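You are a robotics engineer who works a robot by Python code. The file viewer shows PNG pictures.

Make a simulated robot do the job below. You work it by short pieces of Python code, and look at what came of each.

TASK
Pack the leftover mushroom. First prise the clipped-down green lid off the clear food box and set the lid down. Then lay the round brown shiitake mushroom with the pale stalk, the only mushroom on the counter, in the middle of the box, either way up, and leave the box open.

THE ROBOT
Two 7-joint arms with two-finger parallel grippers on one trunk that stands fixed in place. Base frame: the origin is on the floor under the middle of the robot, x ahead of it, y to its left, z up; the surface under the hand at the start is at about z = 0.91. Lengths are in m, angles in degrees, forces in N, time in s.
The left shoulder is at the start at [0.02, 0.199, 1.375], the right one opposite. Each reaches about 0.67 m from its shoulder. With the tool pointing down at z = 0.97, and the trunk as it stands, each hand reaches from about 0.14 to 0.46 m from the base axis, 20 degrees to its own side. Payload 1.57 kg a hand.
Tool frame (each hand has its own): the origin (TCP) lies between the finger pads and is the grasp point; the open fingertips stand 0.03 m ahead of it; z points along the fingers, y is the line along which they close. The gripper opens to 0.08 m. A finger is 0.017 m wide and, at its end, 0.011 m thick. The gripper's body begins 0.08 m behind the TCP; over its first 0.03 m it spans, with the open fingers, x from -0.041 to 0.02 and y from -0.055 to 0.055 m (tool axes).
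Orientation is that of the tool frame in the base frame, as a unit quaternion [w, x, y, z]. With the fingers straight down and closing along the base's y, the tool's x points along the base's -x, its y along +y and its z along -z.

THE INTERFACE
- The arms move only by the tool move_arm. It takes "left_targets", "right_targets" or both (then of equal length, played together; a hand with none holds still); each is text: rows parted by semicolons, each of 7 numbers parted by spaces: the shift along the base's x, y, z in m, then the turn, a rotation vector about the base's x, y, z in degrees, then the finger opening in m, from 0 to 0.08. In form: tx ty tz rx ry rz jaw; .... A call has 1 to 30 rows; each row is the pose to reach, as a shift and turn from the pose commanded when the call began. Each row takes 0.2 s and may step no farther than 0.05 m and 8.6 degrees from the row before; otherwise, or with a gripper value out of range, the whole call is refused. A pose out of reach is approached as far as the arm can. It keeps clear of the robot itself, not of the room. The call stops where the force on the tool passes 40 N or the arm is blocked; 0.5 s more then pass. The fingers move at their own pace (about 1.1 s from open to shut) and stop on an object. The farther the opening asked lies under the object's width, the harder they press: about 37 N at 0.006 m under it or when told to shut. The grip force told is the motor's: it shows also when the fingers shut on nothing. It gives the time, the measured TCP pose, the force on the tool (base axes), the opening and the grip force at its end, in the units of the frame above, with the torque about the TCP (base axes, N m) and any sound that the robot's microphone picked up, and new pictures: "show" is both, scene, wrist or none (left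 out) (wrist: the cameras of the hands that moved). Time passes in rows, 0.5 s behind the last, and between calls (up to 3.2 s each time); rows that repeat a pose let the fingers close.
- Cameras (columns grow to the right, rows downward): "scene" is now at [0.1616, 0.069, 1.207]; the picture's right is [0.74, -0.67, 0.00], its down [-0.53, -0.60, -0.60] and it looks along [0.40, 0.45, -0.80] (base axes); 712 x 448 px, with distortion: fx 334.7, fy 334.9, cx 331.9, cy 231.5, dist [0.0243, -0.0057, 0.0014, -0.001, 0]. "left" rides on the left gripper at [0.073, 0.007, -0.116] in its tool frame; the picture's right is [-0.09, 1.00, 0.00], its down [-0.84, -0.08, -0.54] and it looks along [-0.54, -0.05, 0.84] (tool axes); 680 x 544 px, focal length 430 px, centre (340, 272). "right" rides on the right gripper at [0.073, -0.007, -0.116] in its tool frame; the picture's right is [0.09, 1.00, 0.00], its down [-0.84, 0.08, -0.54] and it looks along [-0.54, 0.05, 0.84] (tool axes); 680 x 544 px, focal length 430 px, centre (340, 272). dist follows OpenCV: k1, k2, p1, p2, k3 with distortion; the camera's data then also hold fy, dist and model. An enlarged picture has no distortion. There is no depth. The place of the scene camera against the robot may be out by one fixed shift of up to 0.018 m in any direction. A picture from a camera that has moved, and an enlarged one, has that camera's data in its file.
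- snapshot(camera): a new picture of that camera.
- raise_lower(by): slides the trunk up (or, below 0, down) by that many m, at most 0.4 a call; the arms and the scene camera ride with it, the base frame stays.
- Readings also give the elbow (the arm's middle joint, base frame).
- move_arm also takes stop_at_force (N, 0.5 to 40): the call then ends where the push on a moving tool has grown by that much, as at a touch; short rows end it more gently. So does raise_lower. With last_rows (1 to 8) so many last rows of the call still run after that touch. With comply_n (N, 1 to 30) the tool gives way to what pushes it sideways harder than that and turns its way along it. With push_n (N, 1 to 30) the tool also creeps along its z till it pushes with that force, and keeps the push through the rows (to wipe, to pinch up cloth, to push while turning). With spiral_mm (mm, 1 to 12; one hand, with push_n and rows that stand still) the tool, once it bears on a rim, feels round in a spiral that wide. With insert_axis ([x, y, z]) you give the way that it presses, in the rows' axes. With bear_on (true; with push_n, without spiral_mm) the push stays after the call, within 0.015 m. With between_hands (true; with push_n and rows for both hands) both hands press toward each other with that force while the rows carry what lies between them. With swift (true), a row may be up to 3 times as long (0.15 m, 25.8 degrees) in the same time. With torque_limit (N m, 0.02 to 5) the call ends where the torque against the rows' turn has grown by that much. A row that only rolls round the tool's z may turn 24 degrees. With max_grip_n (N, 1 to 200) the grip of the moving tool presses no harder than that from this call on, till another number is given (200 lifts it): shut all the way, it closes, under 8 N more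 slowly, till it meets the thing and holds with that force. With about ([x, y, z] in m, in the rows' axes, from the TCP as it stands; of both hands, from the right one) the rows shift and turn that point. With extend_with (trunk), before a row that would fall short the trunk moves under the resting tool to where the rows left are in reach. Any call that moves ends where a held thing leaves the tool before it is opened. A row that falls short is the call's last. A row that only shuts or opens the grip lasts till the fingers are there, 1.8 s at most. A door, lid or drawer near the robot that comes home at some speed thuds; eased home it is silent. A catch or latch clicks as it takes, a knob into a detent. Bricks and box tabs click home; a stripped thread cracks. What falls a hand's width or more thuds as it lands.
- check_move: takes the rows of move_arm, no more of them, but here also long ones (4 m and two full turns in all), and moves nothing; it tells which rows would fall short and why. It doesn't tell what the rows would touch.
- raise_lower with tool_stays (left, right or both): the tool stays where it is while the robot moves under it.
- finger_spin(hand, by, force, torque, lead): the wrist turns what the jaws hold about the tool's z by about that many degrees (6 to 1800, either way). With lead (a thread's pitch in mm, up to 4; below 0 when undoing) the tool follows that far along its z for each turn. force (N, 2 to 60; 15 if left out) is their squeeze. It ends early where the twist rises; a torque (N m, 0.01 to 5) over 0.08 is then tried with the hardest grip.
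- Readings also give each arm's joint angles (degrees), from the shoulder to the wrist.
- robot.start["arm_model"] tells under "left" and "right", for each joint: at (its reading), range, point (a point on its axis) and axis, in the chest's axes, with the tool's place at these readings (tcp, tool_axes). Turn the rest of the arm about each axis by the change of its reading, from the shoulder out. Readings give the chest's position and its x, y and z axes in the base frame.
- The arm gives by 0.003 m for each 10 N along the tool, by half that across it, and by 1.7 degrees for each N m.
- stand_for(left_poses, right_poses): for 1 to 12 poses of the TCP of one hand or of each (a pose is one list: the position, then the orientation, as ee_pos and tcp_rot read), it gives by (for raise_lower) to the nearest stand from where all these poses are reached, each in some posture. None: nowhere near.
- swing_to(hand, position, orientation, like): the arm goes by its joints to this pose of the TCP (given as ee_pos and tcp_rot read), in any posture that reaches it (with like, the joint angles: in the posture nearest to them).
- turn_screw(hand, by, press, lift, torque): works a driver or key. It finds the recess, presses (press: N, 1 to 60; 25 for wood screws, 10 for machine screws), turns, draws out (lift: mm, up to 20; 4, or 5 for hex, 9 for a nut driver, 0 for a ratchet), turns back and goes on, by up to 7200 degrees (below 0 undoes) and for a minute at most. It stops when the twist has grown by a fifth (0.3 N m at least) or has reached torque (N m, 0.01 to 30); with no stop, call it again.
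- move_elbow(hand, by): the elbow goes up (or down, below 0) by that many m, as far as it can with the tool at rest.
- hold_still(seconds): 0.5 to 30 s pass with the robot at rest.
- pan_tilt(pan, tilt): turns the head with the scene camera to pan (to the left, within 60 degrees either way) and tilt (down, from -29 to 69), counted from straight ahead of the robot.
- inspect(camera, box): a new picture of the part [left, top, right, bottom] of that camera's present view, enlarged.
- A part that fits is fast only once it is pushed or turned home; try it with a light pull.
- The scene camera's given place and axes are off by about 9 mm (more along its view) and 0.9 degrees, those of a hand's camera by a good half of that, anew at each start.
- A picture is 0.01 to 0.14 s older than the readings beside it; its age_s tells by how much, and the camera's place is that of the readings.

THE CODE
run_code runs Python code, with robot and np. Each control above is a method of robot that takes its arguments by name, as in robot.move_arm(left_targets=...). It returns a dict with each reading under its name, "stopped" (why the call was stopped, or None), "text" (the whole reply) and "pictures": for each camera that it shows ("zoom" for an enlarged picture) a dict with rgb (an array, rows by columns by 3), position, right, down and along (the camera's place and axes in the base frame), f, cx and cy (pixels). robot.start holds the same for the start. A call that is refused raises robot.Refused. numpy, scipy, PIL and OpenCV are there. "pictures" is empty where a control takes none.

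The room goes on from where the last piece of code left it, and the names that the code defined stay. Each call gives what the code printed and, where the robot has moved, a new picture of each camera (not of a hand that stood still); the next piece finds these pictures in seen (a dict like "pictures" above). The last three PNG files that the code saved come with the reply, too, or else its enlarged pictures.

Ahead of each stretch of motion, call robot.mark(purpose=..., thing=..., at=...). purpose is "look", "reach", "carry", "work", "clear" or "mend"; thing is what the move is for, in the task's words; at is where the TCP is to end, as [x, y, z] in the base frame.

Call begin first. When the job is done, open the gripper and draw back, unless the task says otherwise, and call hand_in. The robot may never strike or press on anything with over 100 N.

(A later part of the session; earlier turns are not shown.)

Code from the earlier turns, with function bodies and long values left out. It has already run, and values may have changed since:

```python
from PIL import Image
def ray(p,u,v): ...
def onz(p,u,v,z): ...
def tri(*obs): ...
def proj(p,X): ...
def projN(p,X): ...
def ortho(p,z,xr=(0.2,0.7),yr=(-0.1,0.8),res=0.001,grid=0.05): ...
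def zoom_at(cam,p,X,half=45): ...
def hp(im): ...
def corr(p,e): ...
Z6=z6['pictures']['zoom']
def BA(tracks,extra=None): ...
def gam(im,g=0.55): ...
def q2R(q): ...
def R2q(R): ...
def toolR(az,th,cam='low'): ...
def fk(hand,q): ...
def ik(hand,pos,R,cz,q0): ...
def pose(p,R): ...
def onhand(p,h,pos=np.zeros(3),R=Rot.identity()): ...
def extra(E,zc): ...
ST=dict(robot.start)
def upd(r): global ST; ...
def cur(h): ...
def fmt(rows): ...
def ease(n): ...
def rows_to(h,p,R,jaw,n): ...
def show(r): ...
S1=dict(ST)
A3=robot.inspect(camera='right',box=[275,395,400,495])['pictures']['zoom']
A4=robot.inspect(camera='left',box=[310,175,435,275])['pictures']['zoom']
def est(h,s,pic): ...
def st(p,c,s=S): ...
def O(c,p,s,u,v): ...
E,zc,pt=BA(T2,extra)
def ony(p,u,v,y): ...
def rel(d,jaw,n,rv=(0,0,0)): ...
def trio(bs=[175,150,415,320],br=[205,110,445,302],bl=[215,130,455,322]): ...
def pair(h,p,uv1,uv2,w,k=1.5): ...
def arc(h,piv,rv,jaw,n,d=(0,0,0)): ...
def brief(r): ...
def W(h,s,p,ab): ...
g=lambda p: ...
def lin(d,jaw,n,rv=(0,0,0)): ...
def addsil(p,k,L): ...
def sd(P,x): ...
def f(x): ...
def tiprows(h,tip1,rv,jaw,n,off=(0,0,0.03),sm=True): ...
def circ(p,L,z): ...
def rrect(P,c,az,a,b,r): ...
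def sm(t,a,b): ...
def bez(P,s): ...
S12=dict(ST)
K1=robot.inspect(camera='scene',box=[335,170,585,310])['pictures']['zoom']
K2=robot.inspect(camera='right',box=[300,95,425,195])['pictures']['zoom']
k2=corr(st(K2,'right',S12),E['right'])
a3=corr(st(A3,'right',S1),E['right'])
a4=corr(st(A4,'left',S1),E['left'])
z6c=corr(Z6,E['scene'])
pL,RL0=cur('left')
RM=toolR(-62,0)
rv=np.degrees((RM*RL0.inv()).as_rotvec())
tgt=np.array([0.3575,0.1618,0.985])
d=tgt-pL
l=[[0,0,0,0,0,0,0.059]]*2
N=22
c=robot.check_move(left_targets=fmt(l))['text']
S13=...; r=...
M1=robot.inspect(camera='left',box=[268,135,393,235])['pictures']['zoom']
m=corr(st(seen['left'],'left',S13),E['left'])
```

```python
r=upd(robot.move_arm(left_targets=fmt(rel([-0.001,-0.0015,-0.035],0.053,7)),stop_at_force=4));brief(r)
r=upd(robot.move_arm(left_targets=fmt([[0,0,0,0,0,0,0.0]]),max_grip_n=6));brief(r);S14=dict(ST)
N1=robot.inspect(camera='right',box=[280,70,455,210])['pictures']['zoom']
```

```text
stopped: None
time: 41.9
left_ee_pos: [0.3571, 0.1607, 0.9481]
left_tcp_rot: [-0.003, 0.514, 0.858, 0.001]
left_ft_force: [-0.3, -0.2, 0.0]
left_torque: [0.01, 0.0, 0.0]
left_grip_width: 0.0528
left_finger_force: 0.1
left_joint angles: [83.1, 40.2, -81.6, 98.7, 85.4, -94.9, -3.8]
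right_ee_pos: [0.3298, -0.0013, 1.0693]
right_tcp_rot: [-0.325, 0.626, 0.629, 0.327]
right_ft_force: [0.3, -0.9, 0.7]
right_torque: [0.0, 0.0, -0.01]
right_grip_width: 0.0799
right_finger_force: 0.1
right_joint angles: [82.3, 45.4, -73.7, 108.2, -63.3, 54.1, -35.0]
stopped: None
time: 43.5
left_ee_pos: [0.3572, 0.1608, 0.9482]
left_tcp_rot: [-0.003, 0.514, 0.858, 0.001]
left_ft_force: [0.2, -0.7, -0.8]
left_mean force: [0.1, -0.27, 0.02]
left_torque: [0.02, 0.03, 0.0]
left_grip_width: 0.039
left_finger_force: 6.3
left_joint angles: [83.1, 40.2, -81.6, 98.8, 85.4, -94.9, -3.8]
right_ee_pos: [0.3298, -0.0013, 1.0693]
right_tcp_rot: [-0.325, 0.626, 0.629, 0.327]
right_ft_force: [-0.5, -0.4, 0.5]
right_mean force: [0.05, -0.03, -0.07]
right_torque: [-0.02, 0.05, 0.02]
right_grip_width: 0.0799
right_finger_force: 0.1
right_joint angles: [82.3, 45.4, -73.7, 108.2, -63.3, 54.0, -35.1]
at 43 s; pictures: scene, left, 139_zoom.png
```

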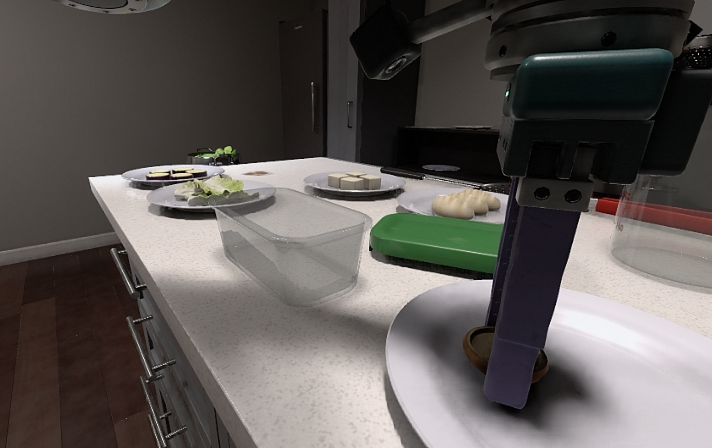

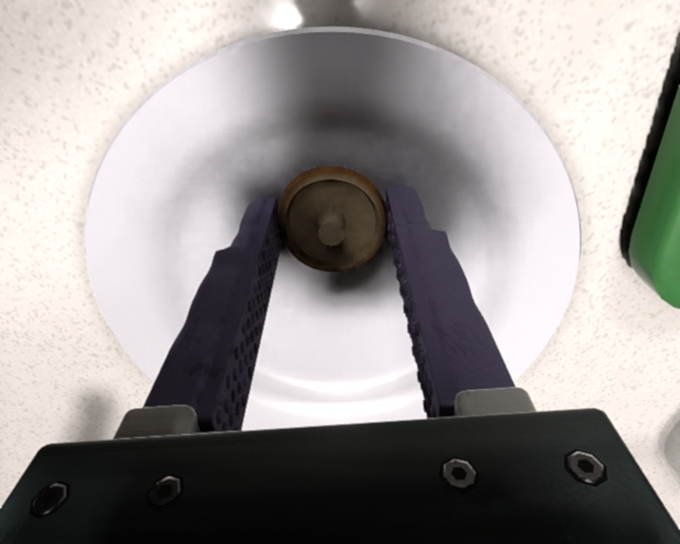

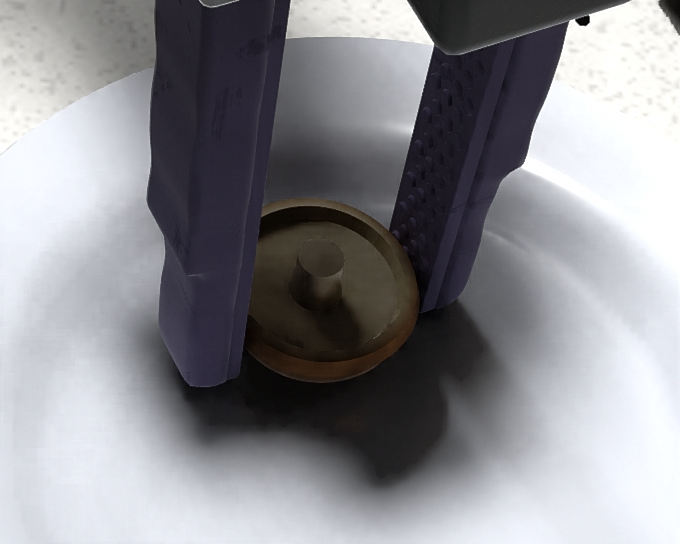

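```python
pL,RL0=cur('left');RB=toolR(0,0);rv=np.degrees((RB*RL0.inv()).as_rotvec())
tgt=np.array([0.3315,0.351,1.012]);d=tgt-pL
l=[];N=22
for i in range(1,N+1):
    s=sm(i,3,21);z=0.078*sm(i,0,9)+(d[2]-0.078)*sm(i,17,22)
    l.append([d[0]*s,d[1]*s,z,*(rv*s),0.0])
c=robot.check_move(left_targets=fmt(l))['text'];print(c)
if 'every row' in c:
    robot.mark(purpose='carry',thing='shiitake mushroom',at=[0.3315,0.351,0.948])
    r=upd(robot.move_arm(left_targets=fmt(l)));brief(r);S15=dict(ST)
    Q1=robot.inspect(camera='left',box=[70,0,600,424])['pictures']['zoom'];q1=corr(st(Q1,'left',S15),E['left'])
    Image.fromarray(ortho(q1,0.963,(0.27,0.39),(0.25,0.45),0.0002,0.01)).save('a.png')
    Image.fromarray(ortho(q1,0.911,(0.27,0.39),(0.25,0.45),0.0002,0.01)).save('b.png')
    print(est('left',S15,Q1)[0])
```

```text
every row is in reach
stopped: stopped in row 10 (left hand): the arm was blocked (arm near the robot's body); the commanded pose is now the measured one
time: 45.7
left_ee_pos: [0.3531, 0.1911, 1.0223]
left_tcp_rot: [-0.001, 0.438, 0.899, 0.001]
left_ft_force: [-0.9, -0.6, -0.7]
left_torque: [0.01, 0.0, 0.0]
left_grip_width: 0.0387
left_finger_force: 5.2
left_joint angles: [91.6, 44.6, -75.7, 98.6, 93.5, -105.2, 2.6]
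right_ee_pos: [0.3297, -0.0012, 1.0693]
right_tcp_rot: [-0.325, 0.626, 0.629, 0.327]
right_ft_force: [0.2, -0.4, -0.5]
right_torque: [0.03, -0.02, -0.04]
right_grip_width: 0.0799
right_finger_force: 0.1
right_joint angles: [83.0, 45.5, -74.3, 108.2, -62.9, 53.8, -35.2]
stops so far: 1
stopped in row 10 (left hand): the arm was blocked (arm near the robot's body); the commanded pose is now the measured one
[0.3522 0.191  1.0222]
at 46 s; pictures: scene, left, a.png, b.png
```

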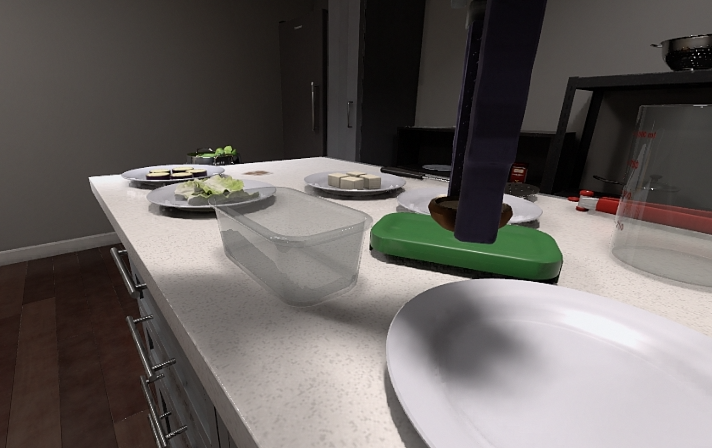

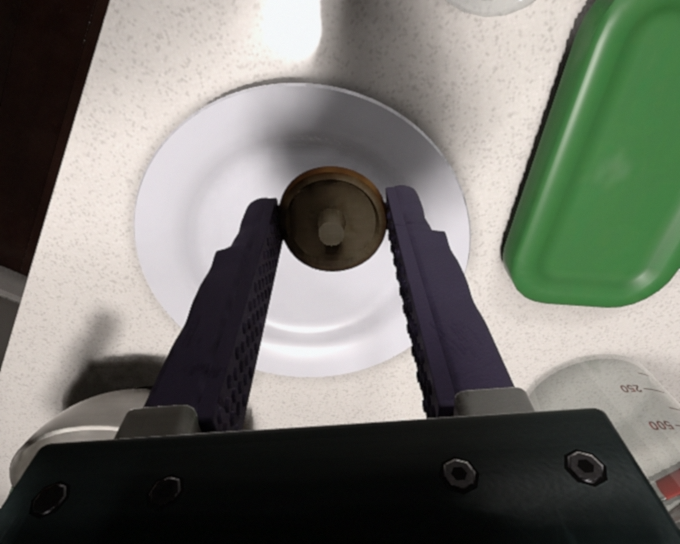

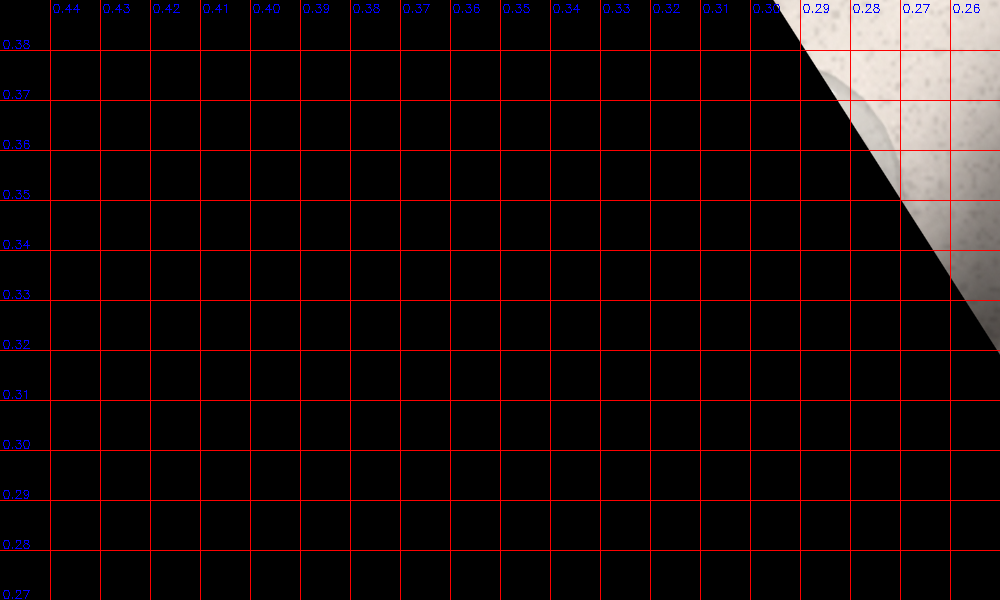

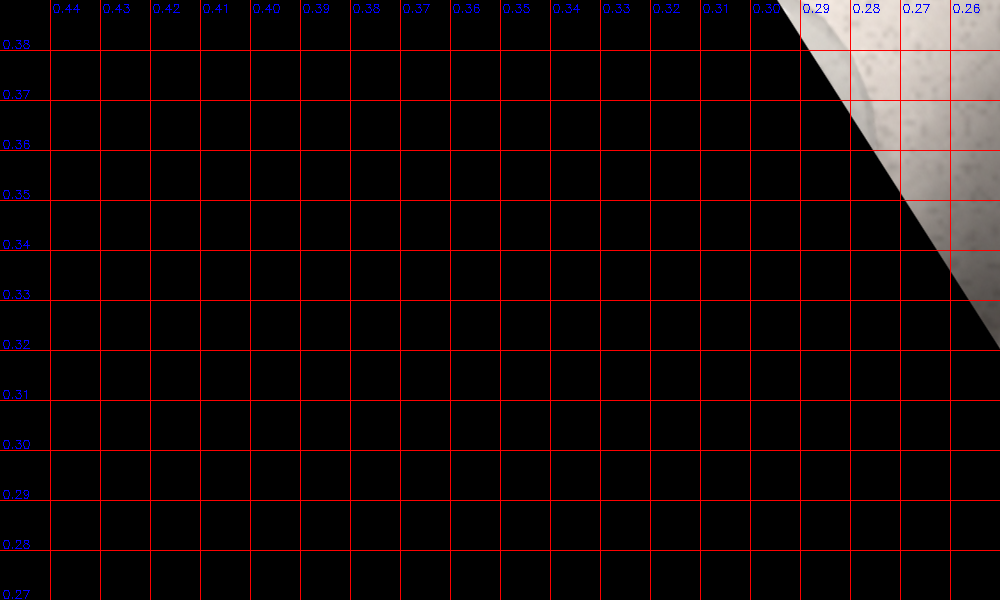

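```python
print(r['text'])
p,R,PJ=fk('left',S15['left_joint angles']);print(np.array(PJ)+S15['chest position'],seen['left']['position'])
pL,RL0=cur('left')
for az,th,z in ((0,0,1.005),(-20,0,1.005),(-30,0,1.005),(-52,0,1.005),(-25,8,1.005),(0,8,1.005)):
    RB=toolR(az,th);tg=np.array([0.3315,0.351,z-0.024])-RB.apply([0,0,0.024])
    l=rows_to('left',tg,RB,0.0,16)
    print(az,th,robot.check_move(left_targets=fmt(l))['text'],ik('left',tg,RB,1.1624,S15['left_joint angles']))
```

```text
time: 45.7
left_ee_pos: [0.3531, 0.1911, 1.0223]
left_tcp_rot: [-0.001, 0.438, 0.899, 0.001]
left_ft_force: [-0.9, -0.6, -0.7]
left_torque: [0.01, 0.0, 0.0]
left_grip_width: 0.0387
left_finger_force: 5.2
left_joint angles: [91.6, 44.6, -75.7, 98.6, 93.5, -105.2, 2.6]
left_elbow: [0.2083, 0.3493, 1.1726]
right_ee_pos: [0.3297, -0.0012, 1.0693]
right_tcp_rot: [-0.325, 0.626, 0.629, 0.327]
right_ft_force: [0.2, -0.4, -0.5]
right_torque: [0.03, -0.02, -0.04]
right_grip_width: 0.0799
right_finger_force: 0.1
right_joint angles: [83.0, 45.5, -74.3, 108.2, -62.9, 53.8, -35.2]
right_elbow: [0.2052, -0.3512, 1.1479]
left joints allow a turn about the tool's z of: [170.0, -40.0]
trunk travel left (down, up): [-0.537, 0.703]
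chest position: [-0.0006, -0.0004, 1.1621]
chest axes: [[1.0, 0.0, -0.0001], [0.0, 1.0, 0.0001], [0.0001, -0.0001, 1.0]]
head pan, tilt: [51.9, 20.0]
stops so far: 1
stopped in row 10 (left hand): the arm was blocked (arm near the robot's body); the commanded pose is now the measured one
[[0.0194 0.1374 1.1621]
 [0.0194 0.1985 1.1621]
 [0.0705 0.2489 1.1635]
 [0.2073 0.3484 1.1738]
 [0.2679 0.3083 1.1937]
 [0.3519 0.1901 1.2328]
 [0.3518 0.1902 1.1778]] [0.3122 0.2524 1.1383]
0 0 every row is in reach (array([  89.,   70.,  -76.,   95.,   91., -103.,   24.]), 0.0)
-20 0 every row is in reach (array([  89.,   70.,  -76.,   95.,   91., -103.,    4.]), 0.0)
-30 0 every row is in reach (array([  89.,   70.,  -76.,   95.,   91., -103.,   -6.]), 0.0)
-52 0 every row is in reach (array([  89.,   70.,  -76.,   95.,   91., -103.,  -28.]), 0.0)
-25 8 every row is in reach (array([ 88.,  78., -76., 102.,  92., -94.,  -1.]), 0.0)
0 8 every row is in reach (array([ 88.,  78., -76., 105.,  89., -95.,  27.]), 0.0)
at 46 s; pictures: scene
```

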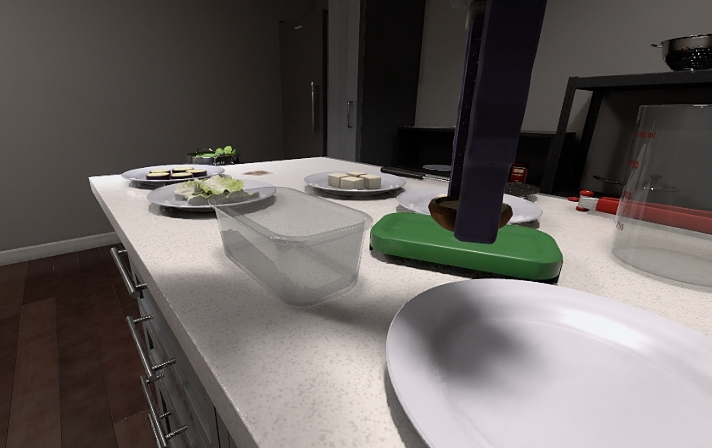

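```python
RB=toolR(-15,6);tg=np.array([0.3315,0.351,1.008-0.024])-RB.apply([0,0,0.024])
l=rows_to('left',tg,RB,0.0,18)
robot.mark(purpose='carry',thing='shiitake mushroom',at=[0.3315,0.351,0.948])
r=upd(robot.move_arm(left_targets=fmt(l)));brief(r);S16=dict(ST)
Q1=robot.inspect(camera='left',box=[40,0,640,480])['pictures']['zoom'];q1=corr(st(Q1,'left',S16),E['left'])
Image.fromarray(ortho(q1,0.963,(0.27,0.39),(0.25,0.45),0.0002,0.01)).save('a.png')
Image.fromarray(ortho(q1,0.911,(0.27,0.39),(0.25,0.45),0.0002,0.01)).save('b.png')
print(est('left',S16,Q1)[0])
```

```text
stopped: stopped in row 8 (left hand): the arm was blocked (arm near the robot's body); the commanded pose is now the measured one
time: 47.7
left_ee_pos: [0.3459, 0.2326, 1.0181]
left_tcp_rot: [0.016, 0.359, 0.933, -0.003]
left_ft_force: [-0.5, 0.0, -0.1]
left_torque: [-0.04, 0.03, -0.01]
left_grip_width: 0.0387
left_finger_force: 5.1
left_joint angles: [89.6, 54.3, -74.0, 102.3, 92.7, -103.6, 6.2]
right_ee_pos: [0.3297, -0.0012, 1.0693]
right_tcp_rot: [-0.325, 0.626, 0.629, 0.327]
right_ft_force: [-0.1, 0.9, -0.1]
right_torque: [0.03, -0.04, 0.03]
right_grip_width: 0.0799
right_finger_force: 0.0
right_joint angles: [82.9, 45.5, -74.3, 108.2, -62.9, 53.8, -35.2]
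stops so far: 2
stopped in row 8 (left hand): the arm was blocked (arm near the robot's body); the commanded pose is now the measured one
[0.3458 0.2327 1.0178]
at 48 s; pictures: scene, left, a.png, b.png
```

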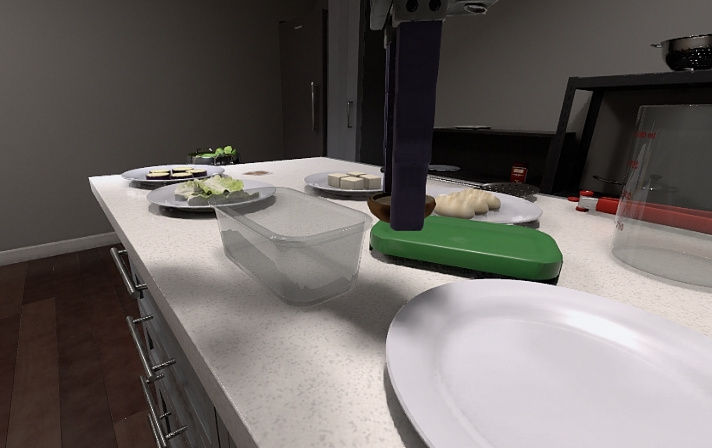

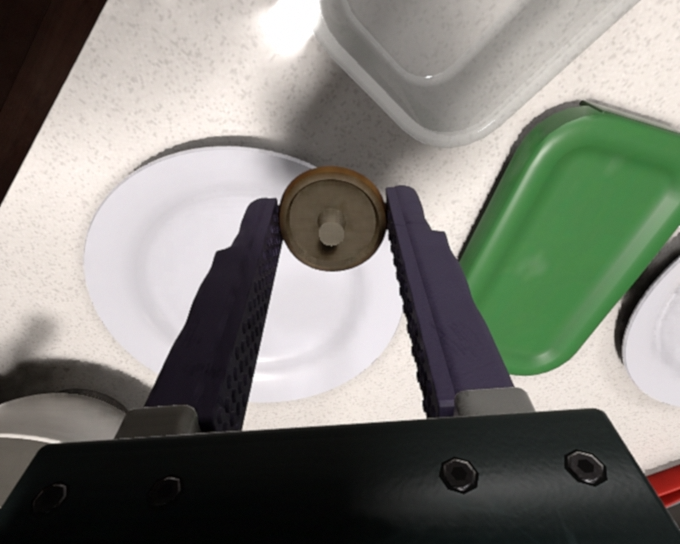

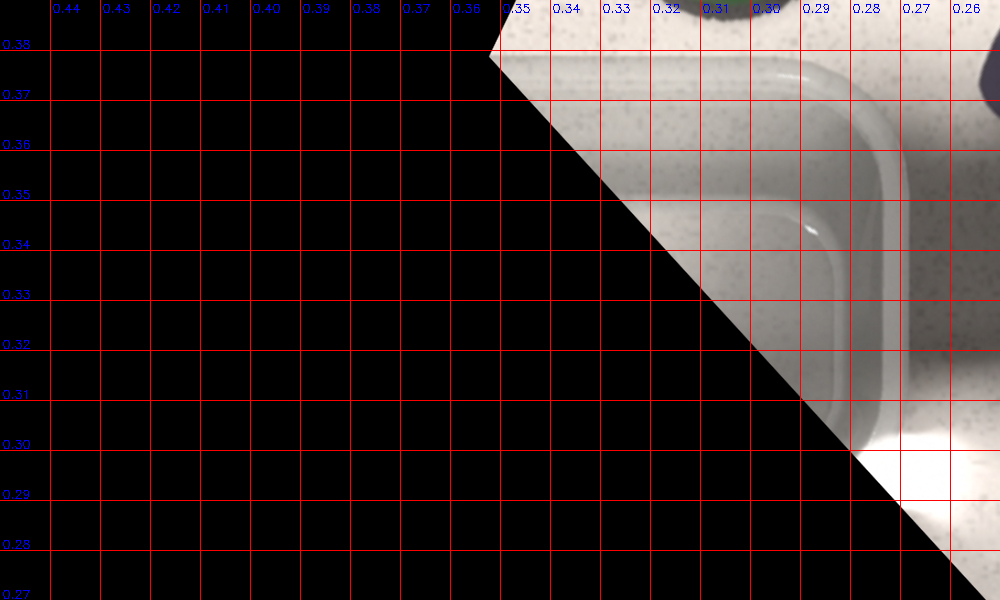

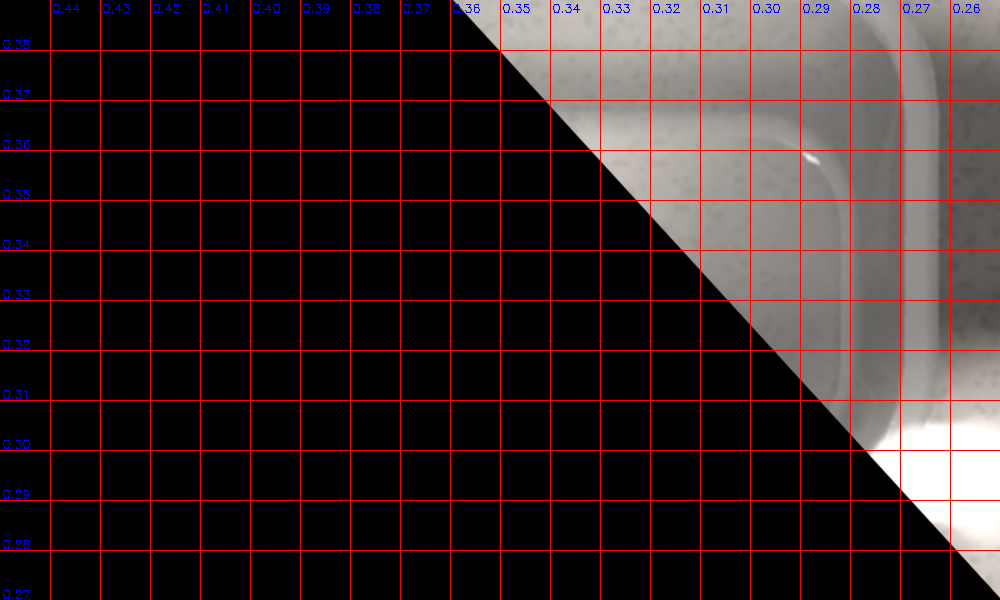

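```python
print([l for l in r['text'].split('\n') if 'allow' in l or 'elbow' in l or 'chest' in l])
h=np.array([np.cos(np.radians(-42)),np.sin(np.radians(-42)),0]);ax=np.cross([0,0,-1],h)
for nm,d,rv in [('yaw+30',[0,0,0],[0,0,30]),('yaw+60',[0,0,0],[0,0,60]),('yaw+90',[0,0,0],[0,0,90]),('yaw-40',[0,0,0],[0,0,-40]),('tilt-5',[0,0,0],-5*ax),('tilt-10',[0,0,0],-10*ax),('tilt+15',[0,0,0],15*ax),('up2',[0,0,.02],[0,0,0]),('up5',[0,0,.05],[0,0,0]),('back3',[-.03,0,0],[0,0,0]),('back8',[-.08,0,0],[0,0,0]),('left',[0,.12,0],[0,0,0])]:
    print(nm,robot.check_move(left_targets=fmt(lin(d,0,6,rv)))['text'])
```

```text
['left_elbow: [0.1806, 0.3787, 1.171]', 'right_elbow: [0.2052, -0.3512, 1.1479]', "left joints allow a turn about the tool's z of: [170.0, -20.0]", 'chest position: [-0.0006, -0.0004, 1.1622]', 'chest axes: [[1.0, 0.0, -0.0001], [0.0, 1.0, 0.0001], [0.0001, -0.0001, 1.0]]']
yaw+30 every row is in reach
yaw+60 every row is in reach
yaw+90 every row is in reach
yaw-40 every row is in reach
tilt-5 every row is in reach
tilt-10 every row is in reach
tilt+15 left hand would fall short: row 5, 6 (row 5: the arm would meet the robot's body; short by 0.001 m and 5.0 degrees; the last pose is in reach with the trunk moved by 0.05 m; with extend_with the robot looks for a place from which the rows are in reach)
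up2 left hand would fall short: row 6 (row 6: the arm would meet the robot's body; short by 0.005 m and 0.0 degrees; the last pose is in reach with the trunk moved by 0.05 m; with extend_with the robot looks for a place from which the rows are in reach)
up5 left hand would fall short: row 1, 2, 3, 4, 5, 6 (row 1: the arm would meet the robot's body; short by 0.009 m and 0.0 degrees; the last pose is in reach with the trunk moved by 0.05 m; with extend_with the robot looks for a place from which the rows are in reach)
back3 left hand would fall short: row 4, 5, 6 (row 4: the arm would meet the robot's body; short by 0.005 m and 0.0 degrees; the last pose is in reach with the trunk moved by 0.05 m; with extend_with the robot looks for a place from which the rows are in reach)
back8 left hand would fall short: row 2, 3, 4, 5, 6 (row 2: the arm would meet the robot's body; short by 0.014 m and 0.0 degrees; the last pose is in reach with the trunk moved by 0.05 m; with extend_with the robot looks for a place from which the rows are in reach)
left every row is in reach
at 48 s; pictures: scene
```

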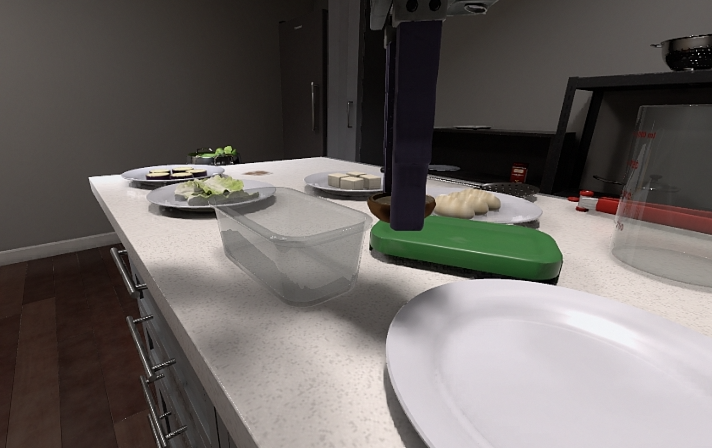

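```python
RB=toolR(-10,0)
print(robot.stand_for(left_poses=[pose([0.3315,0.351,z],RB) for z in (0.945,1.01,1.07)]+[pose([0.34,0.28,1.015],toolR(-30,0))])['text'])
robot.mark(purpose='mend',thing='room for the arm that carries the mushroom',at=[float(v) for v in cur('left')[0]])
r=upd(robot.raise_lower(by=0.08,tool_stays='left'));show(r)
if r['stopped'] is None:
    l=rows_to('left',[0.3315,0.3505,1.010],RB,0.0,16)
    c=robot.check_move(left_targets=fmt(l))['text'];print(c)
    if 'every row' in c:
        robot.mark(purpose='carry',thing='shiitake mushroom',at=[0.3315,0.3505,0.948])
        r=upd(robot.move_arm(left_targets=fmt(l)));brief(r);S17=dict(ST)
        Q1=robot.inspect(camera='left',box=[40,0,640,480])['pictures']['zoom'];q1=corr(st(Q1,'left',S17),E['left'])
        Image.fromarray(ortho(q1,0.963,(0.27,0.39),(0.25,0.45),0.0002,0.01)).save('a.png')
        Image.fromarray(ortho(q1,0.911,(0.27,0.39),(0.25,0.45),0.0002,0.01)).save('b.png')
        print(est('left',S17,Q1)[0])
```

```text
by: 0.1
stopped: None
time: 49.5
left_ee_pos: [0.3465, 0.2332, 1.0176]
left_tcp_rot: [0.016, 0.359, 0.933, -0.003]
left_ft_force: [-0.3, 0.0, 0.1]
left_torque: [0.0, -0.03, 0.01]
left_grip_width: 0.0387
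left_finger_force: 4.5
left_joint angles: [80.3, 56.1, -80.0, 104.6, 84.8, -91.5, 5.8]
left_elbow: [0.1725, 0.3853, 1.2148]
right_ee_pos: [0.33, -0.0013, 1.148]
right_tcp_rot: [-0.325, 0.626, 0.629, 0.327]
right_ft_force: [-0.1, 0.4, 0.3]
right_torque: [-0.02, 0.01, -0.01]
right_grip_width: 0.0799
right_finger_force: 0.1
right_joint angles: [83.9, 45.6, -75.1, 108.2, -62.2, 53.5, -35.2]
right_elbow: [0.208, -0.353, 1.2248]
trunk travel left (down, up): [-0.616, 0.624]
chest position: [0.001, 0.0001, 1.2386]
chest axes: [[1.0, 0.0, 0.0], [0.0, 1.0, 0.0], [0.0, 0.0, 1.0]]
head pan, tilt: [51.9, 20.0]
stops so far: 2
every row is in reach
stopped: None
time: 53.0
left_ee_pos: [0.3319, 0.3501, 1.0085]
left_tcp_rot: [0.0, 0.088, 0.996, -0.001]
left_ft_force: [0.5, -0.3, -0.3]
left_torque: [-0.02, 0.01, 0.04]
left_grip_width: 0.0387
left_finger_force: 5.1
left_joint angles: [76.6, 71.4, -77.6, 96.2, 85.8, -90.0, 14.3]
right_ee_pos: [0.3301, -0.0012, 1.1484]
right_tcp_rot: [-0.325, 0.626, 0.629, 0.327]
right_ft_force: [-0.6, -0.4, -0.3]
right_torque: [0.02, 0.04, 0.02]
right_grip_width: 0.0799
right_finger_force: 0.0
right_joint angles: [83.9, 45.5, -75.0, 108.1, -62.2, 53.6, -35.2]
stops so far: 2
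[0.3321 0.3494 1.0086]
at 53 s; pictures: scene, right, left, a.png, b.png
```

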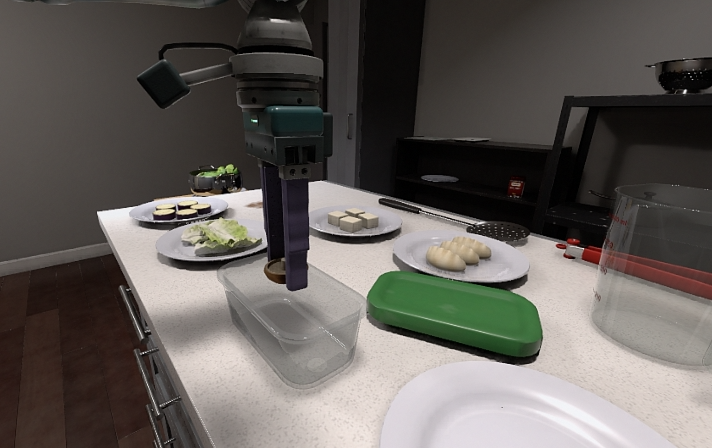

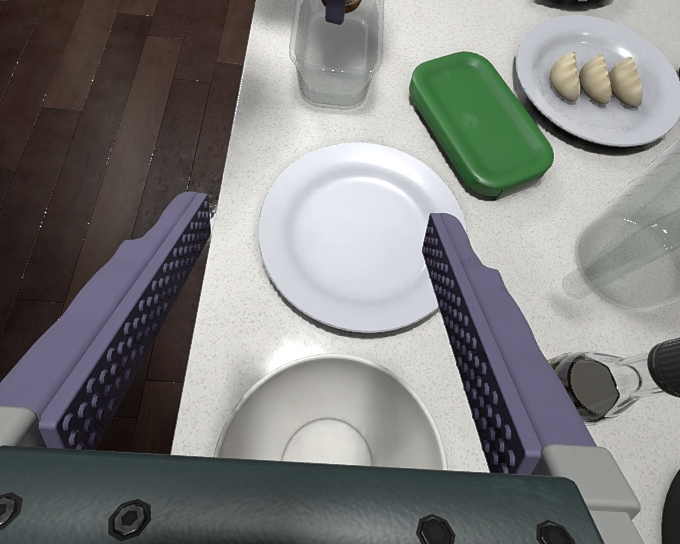

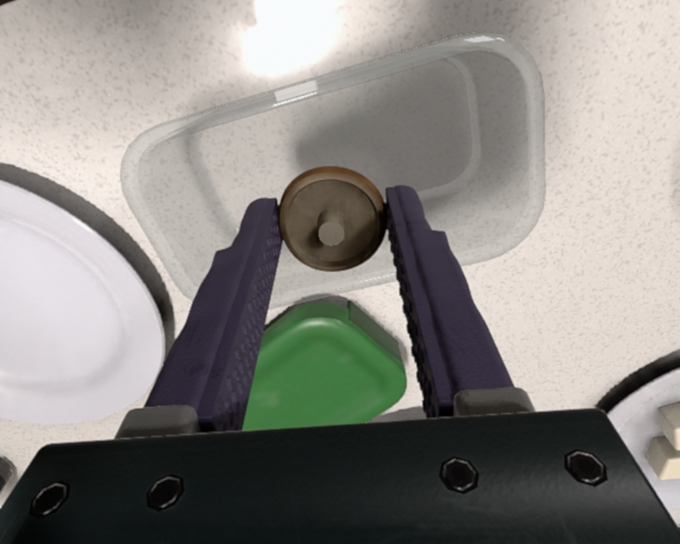

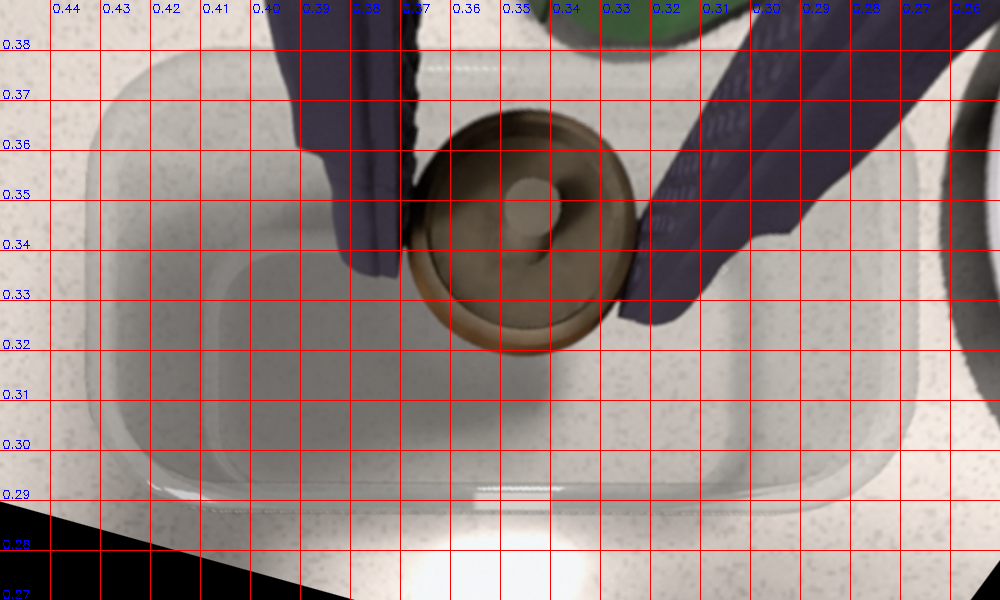

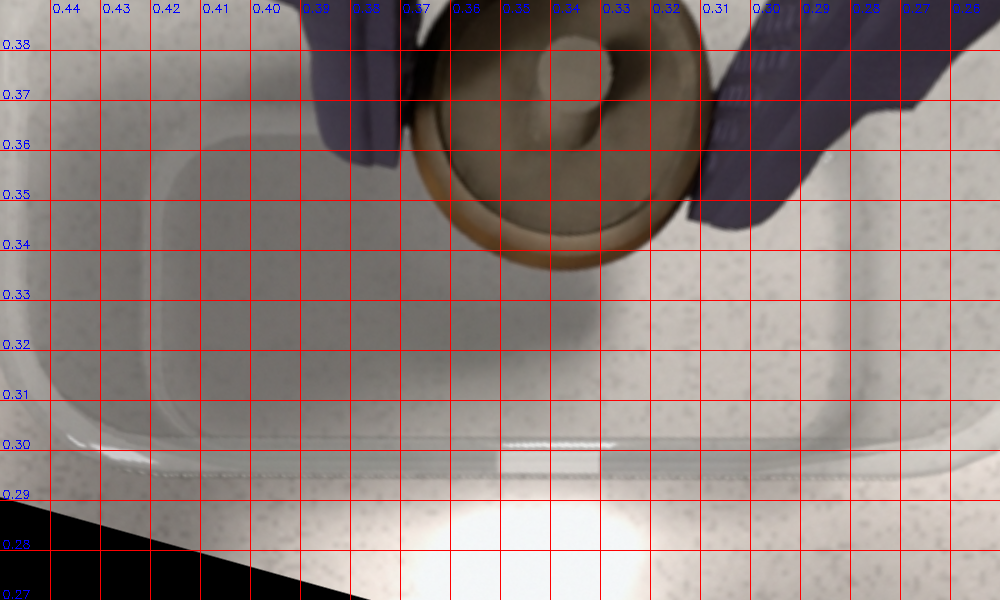

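```python
robot.mark(purpose='carry',thing='shiitake mushroom',at=[0.3333,0.3503,0.946])
r=upd(robot.move_arm(left_targets=fmt(rel([0.0013,0.0007,-0.054],0.0,8))));brief(r)
r=upd(robot.move_arm(left_targets=fmt(lin([0,0,-0.0105],0.0,7)),stop_at_force=2));brief(r);S18=dict(ST)
U1=robot.inspect(camera='scene',box=[200,250,400,400])['pictures']['zoom']
```

```text
stopped: None
time: 55.0
left_ee_pos: [0.3332, 0.3497, 0.9549]
left_tcp_rot: [0.0, 0.089, 0.996, 0.0]
left_ft_force: [0.3, 0.0, -0.2]
left_torque: [0.01, -0.03, -0.01]
left_grip_width: 0.0387
left_finger_force: 4.7
left_joint angles: [69.2, 69.4, -80.2, 92.8, 82.3, -80.5, 13.2]
right_ee_pos: [0.33, -0.0013, 1.1484]
right_tcp_rot: [-0.325, 0.626, 0.629, 0.327]
right_ft_force: [-0.3, 0.3, 0.7]
right_torque: [0.02, -0.02, 0.02]
right_grip_width: 0.0799
right_finger_force: 0.0
right_joint angles: [84.0, 45.5, -75.0, 108.1, -62.2, 53.6, -35.2]
stops so far: 2
stopped: stopped in row 7 (left hand): the force on the tool changed by as much as was asked; the commanded pose now lies on the row's line, as far along as the tool got
time: 57.1
left_ee_pos: [0.3319, 0.3518, 0.948]
left_tcp_rot: [0.0, 0.089, 0.996, 0.0]
left_ft_force: [0.3, -0.2, 0.7]
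left_torque: [-0.04, 0.0, 0.02]
left_grip_width: 0.0387
left_finger_force: 4.5
left_joint angles: [68.1, 69.3, -80.4, 92.5, 81.8, -79.2, 13.1]
right_ee_pos: [0.3301, -0.0012, 1.1484]
right_tcp_rot: [-0.325, 0.626, 0.629, 0.327]
right_ft_force: [0.4, 0.1, -0.7]
right_torque: [-0.04, 0.02, 0.02]
right_grip_width: 0.0799
right_finger_force: 0.0
right_joint angles: [83.9, 45.5, -75.0, 108.1, -62.2, 53.6, -35.2]
stops so far: 2
stopped in row 7 (left hand): the force on the tool changed by as much as was asked; the commanded pose now lies on the row's line, as far along as the tool got
at 57 s; pictures: scene, left, 176_zoom.png
```

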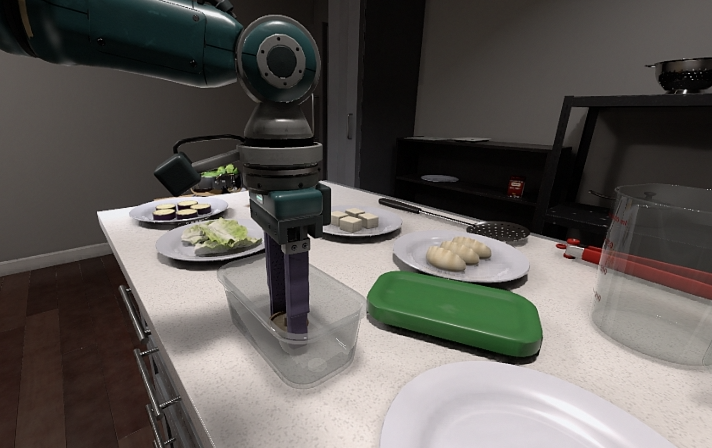

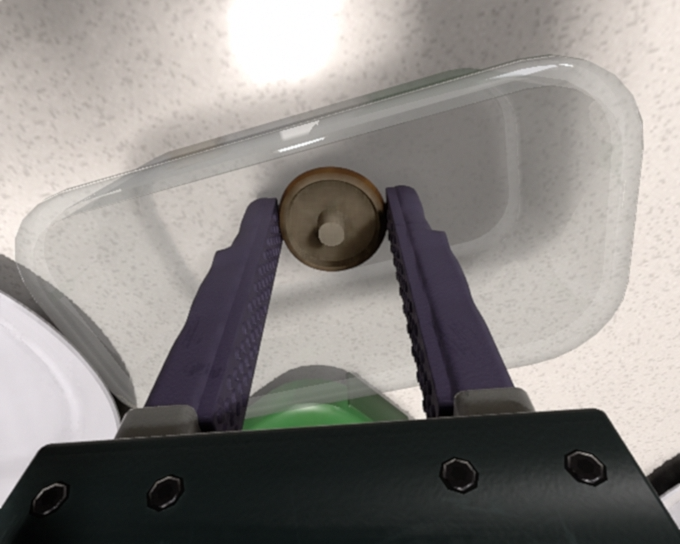

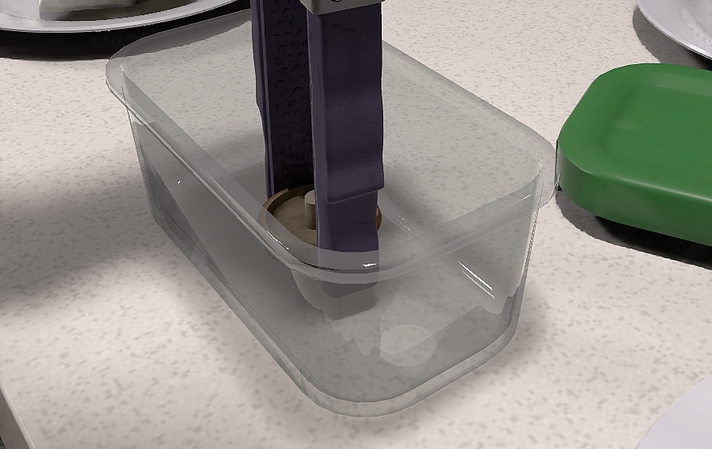

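```python
l=[[0,0,0,0,0,0,0.058]]
for i in range(1,15):
    l.append([0.008*sm(i,6,14),0.03*sm(i,6,14),0.135*sm(i,0,14),0,0,0,0.058 if i<8 else 0.08])
c=robot.check_move(left_targets=fmt(l))['text'];print(c)
if 'every row' in c:
    robot.mark(purpose='clear',thing='shiitake mushroom',at=[0.340,0.381,1.083])
    r=upd(robot.move_arm(left_targets=fmt(l)));brief(r);S19=dict(ST)
    V1=robot.inspect(camera='left',box=[90,0,465,300])['pictures']['zoom'];v1=corr(st(V1,'left',S19),E['left'])
    Image.fromarray(ortho(v1,0.9635,(0.27,0.39),(0.25,0.45),0.0002,0.01)).save('a.png')
    Image.fromarray(ortho(v1,0.925,(0.27,0.39),(0.25,0.45),0.0002,0.01)).save('b.png')
    Image.fromarray(robot.inspect(camera='scene',box=[200,220,560,420])['pictures']['zoom']['rgb']).save('c.png')
```

```text
every row is in reach
stopped: None
time: 60.9
left_ee_pos: [0.3404, 0.3811, 1.0826]
left_tcp_rot: [0.001, 0.089, 0.996, -0.001]
left_ft_force: [-0.5, -0.5, 0.0]
left_torque: [0.0, -0.02, 0.01]
left_grip_width: 0.0799
left_finger_force: 0.1
left_joint angles: [84.5, 69.7, -70.0, 86.4, 87.0, -104.5, 5.8]
right_ee_pos: [0.33, -0.0013, 1.1484]
right_tcp_rot: [-0.325, 0.626, 0.629, 0.327]
right_ft_force: [-0.9, 0.6, 0.0]
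right_torque: [0.07, -0.01, 0.03]
right_grip_width: 0.0799
right_finger_force: 0.1
right_joint angles: [83.9, 45.5, -75.0, 108.1, -62.2, 53.6, -35.2]
stops so far: 2
at 61 s; pictures: scene, left, a.png, b.png, c.png
```

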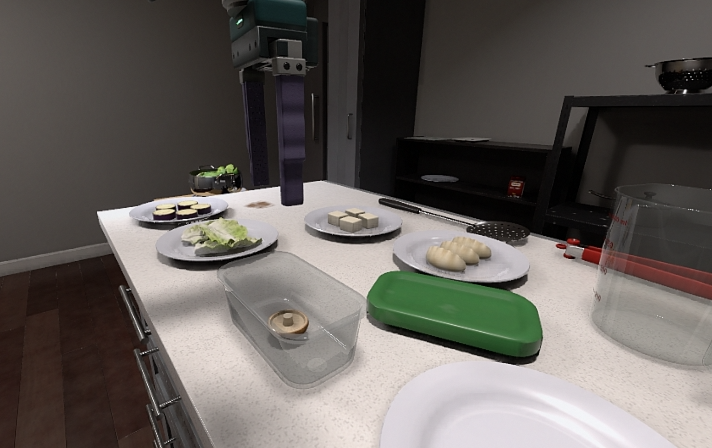

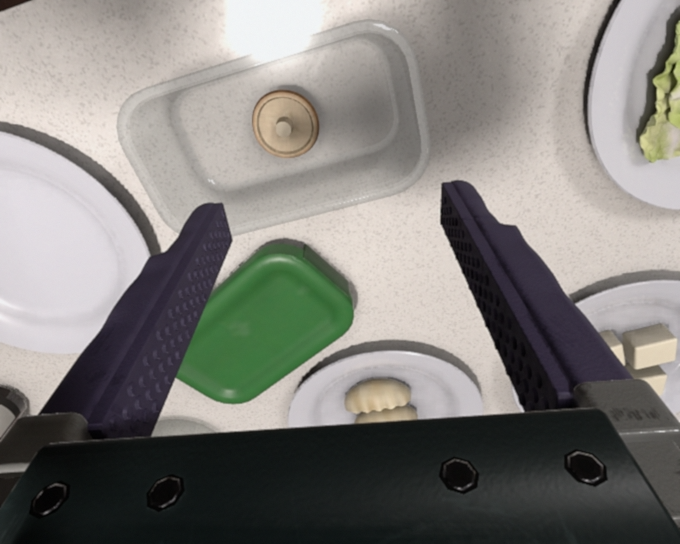

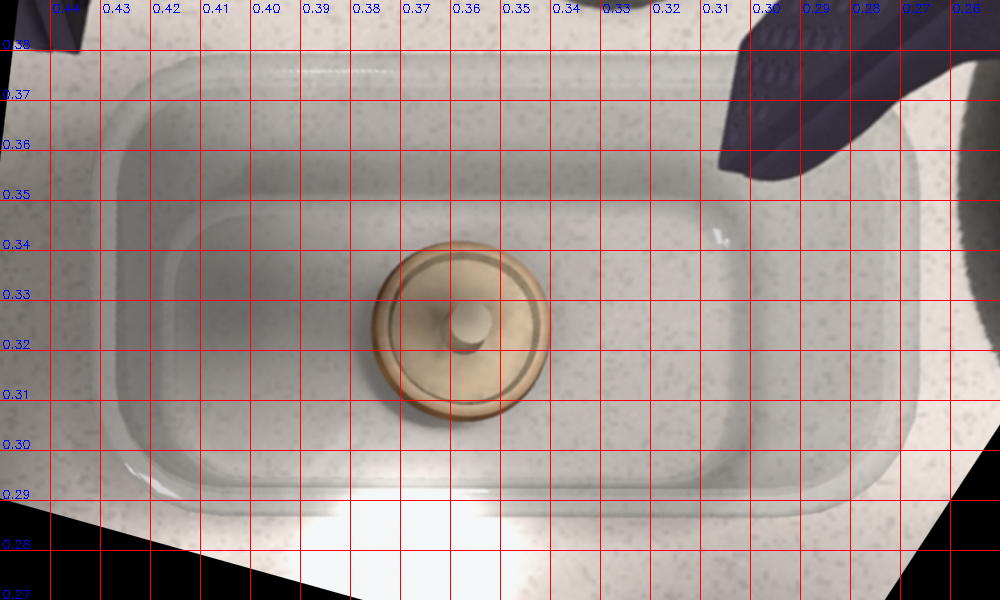

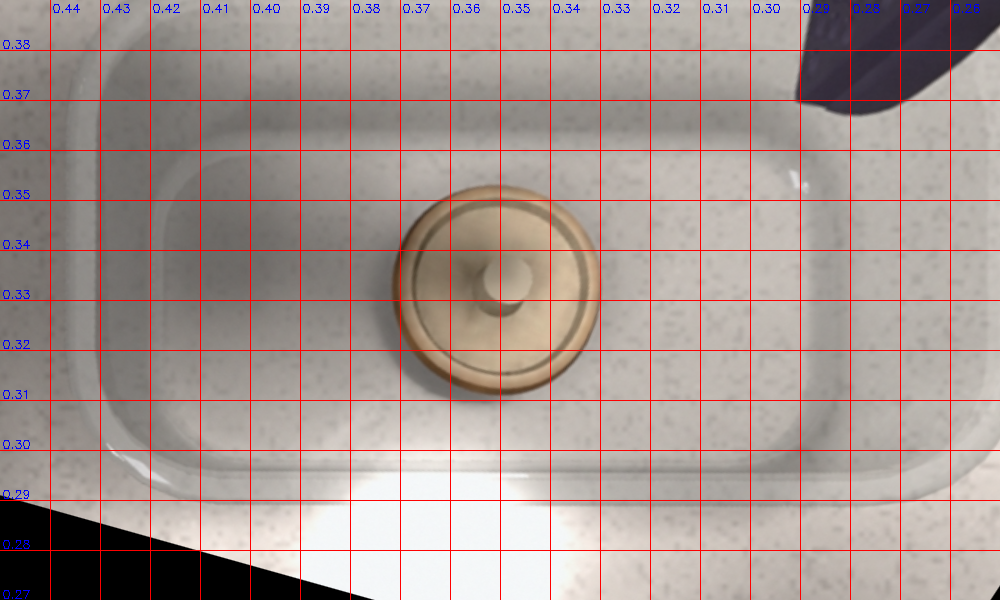

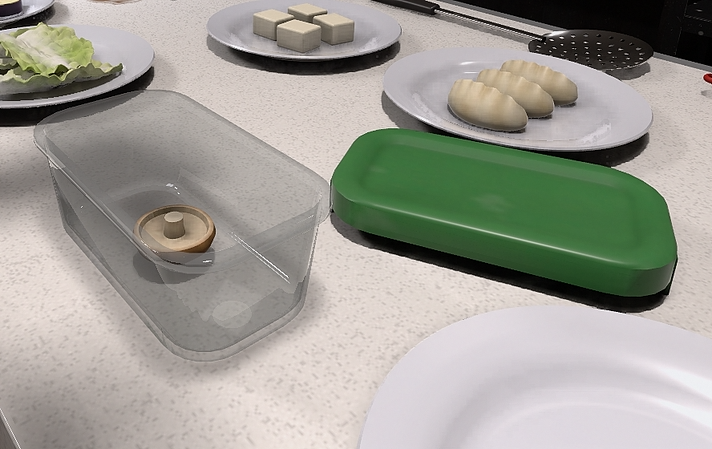

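Request:
hand_in()

```text
Handed in.
```

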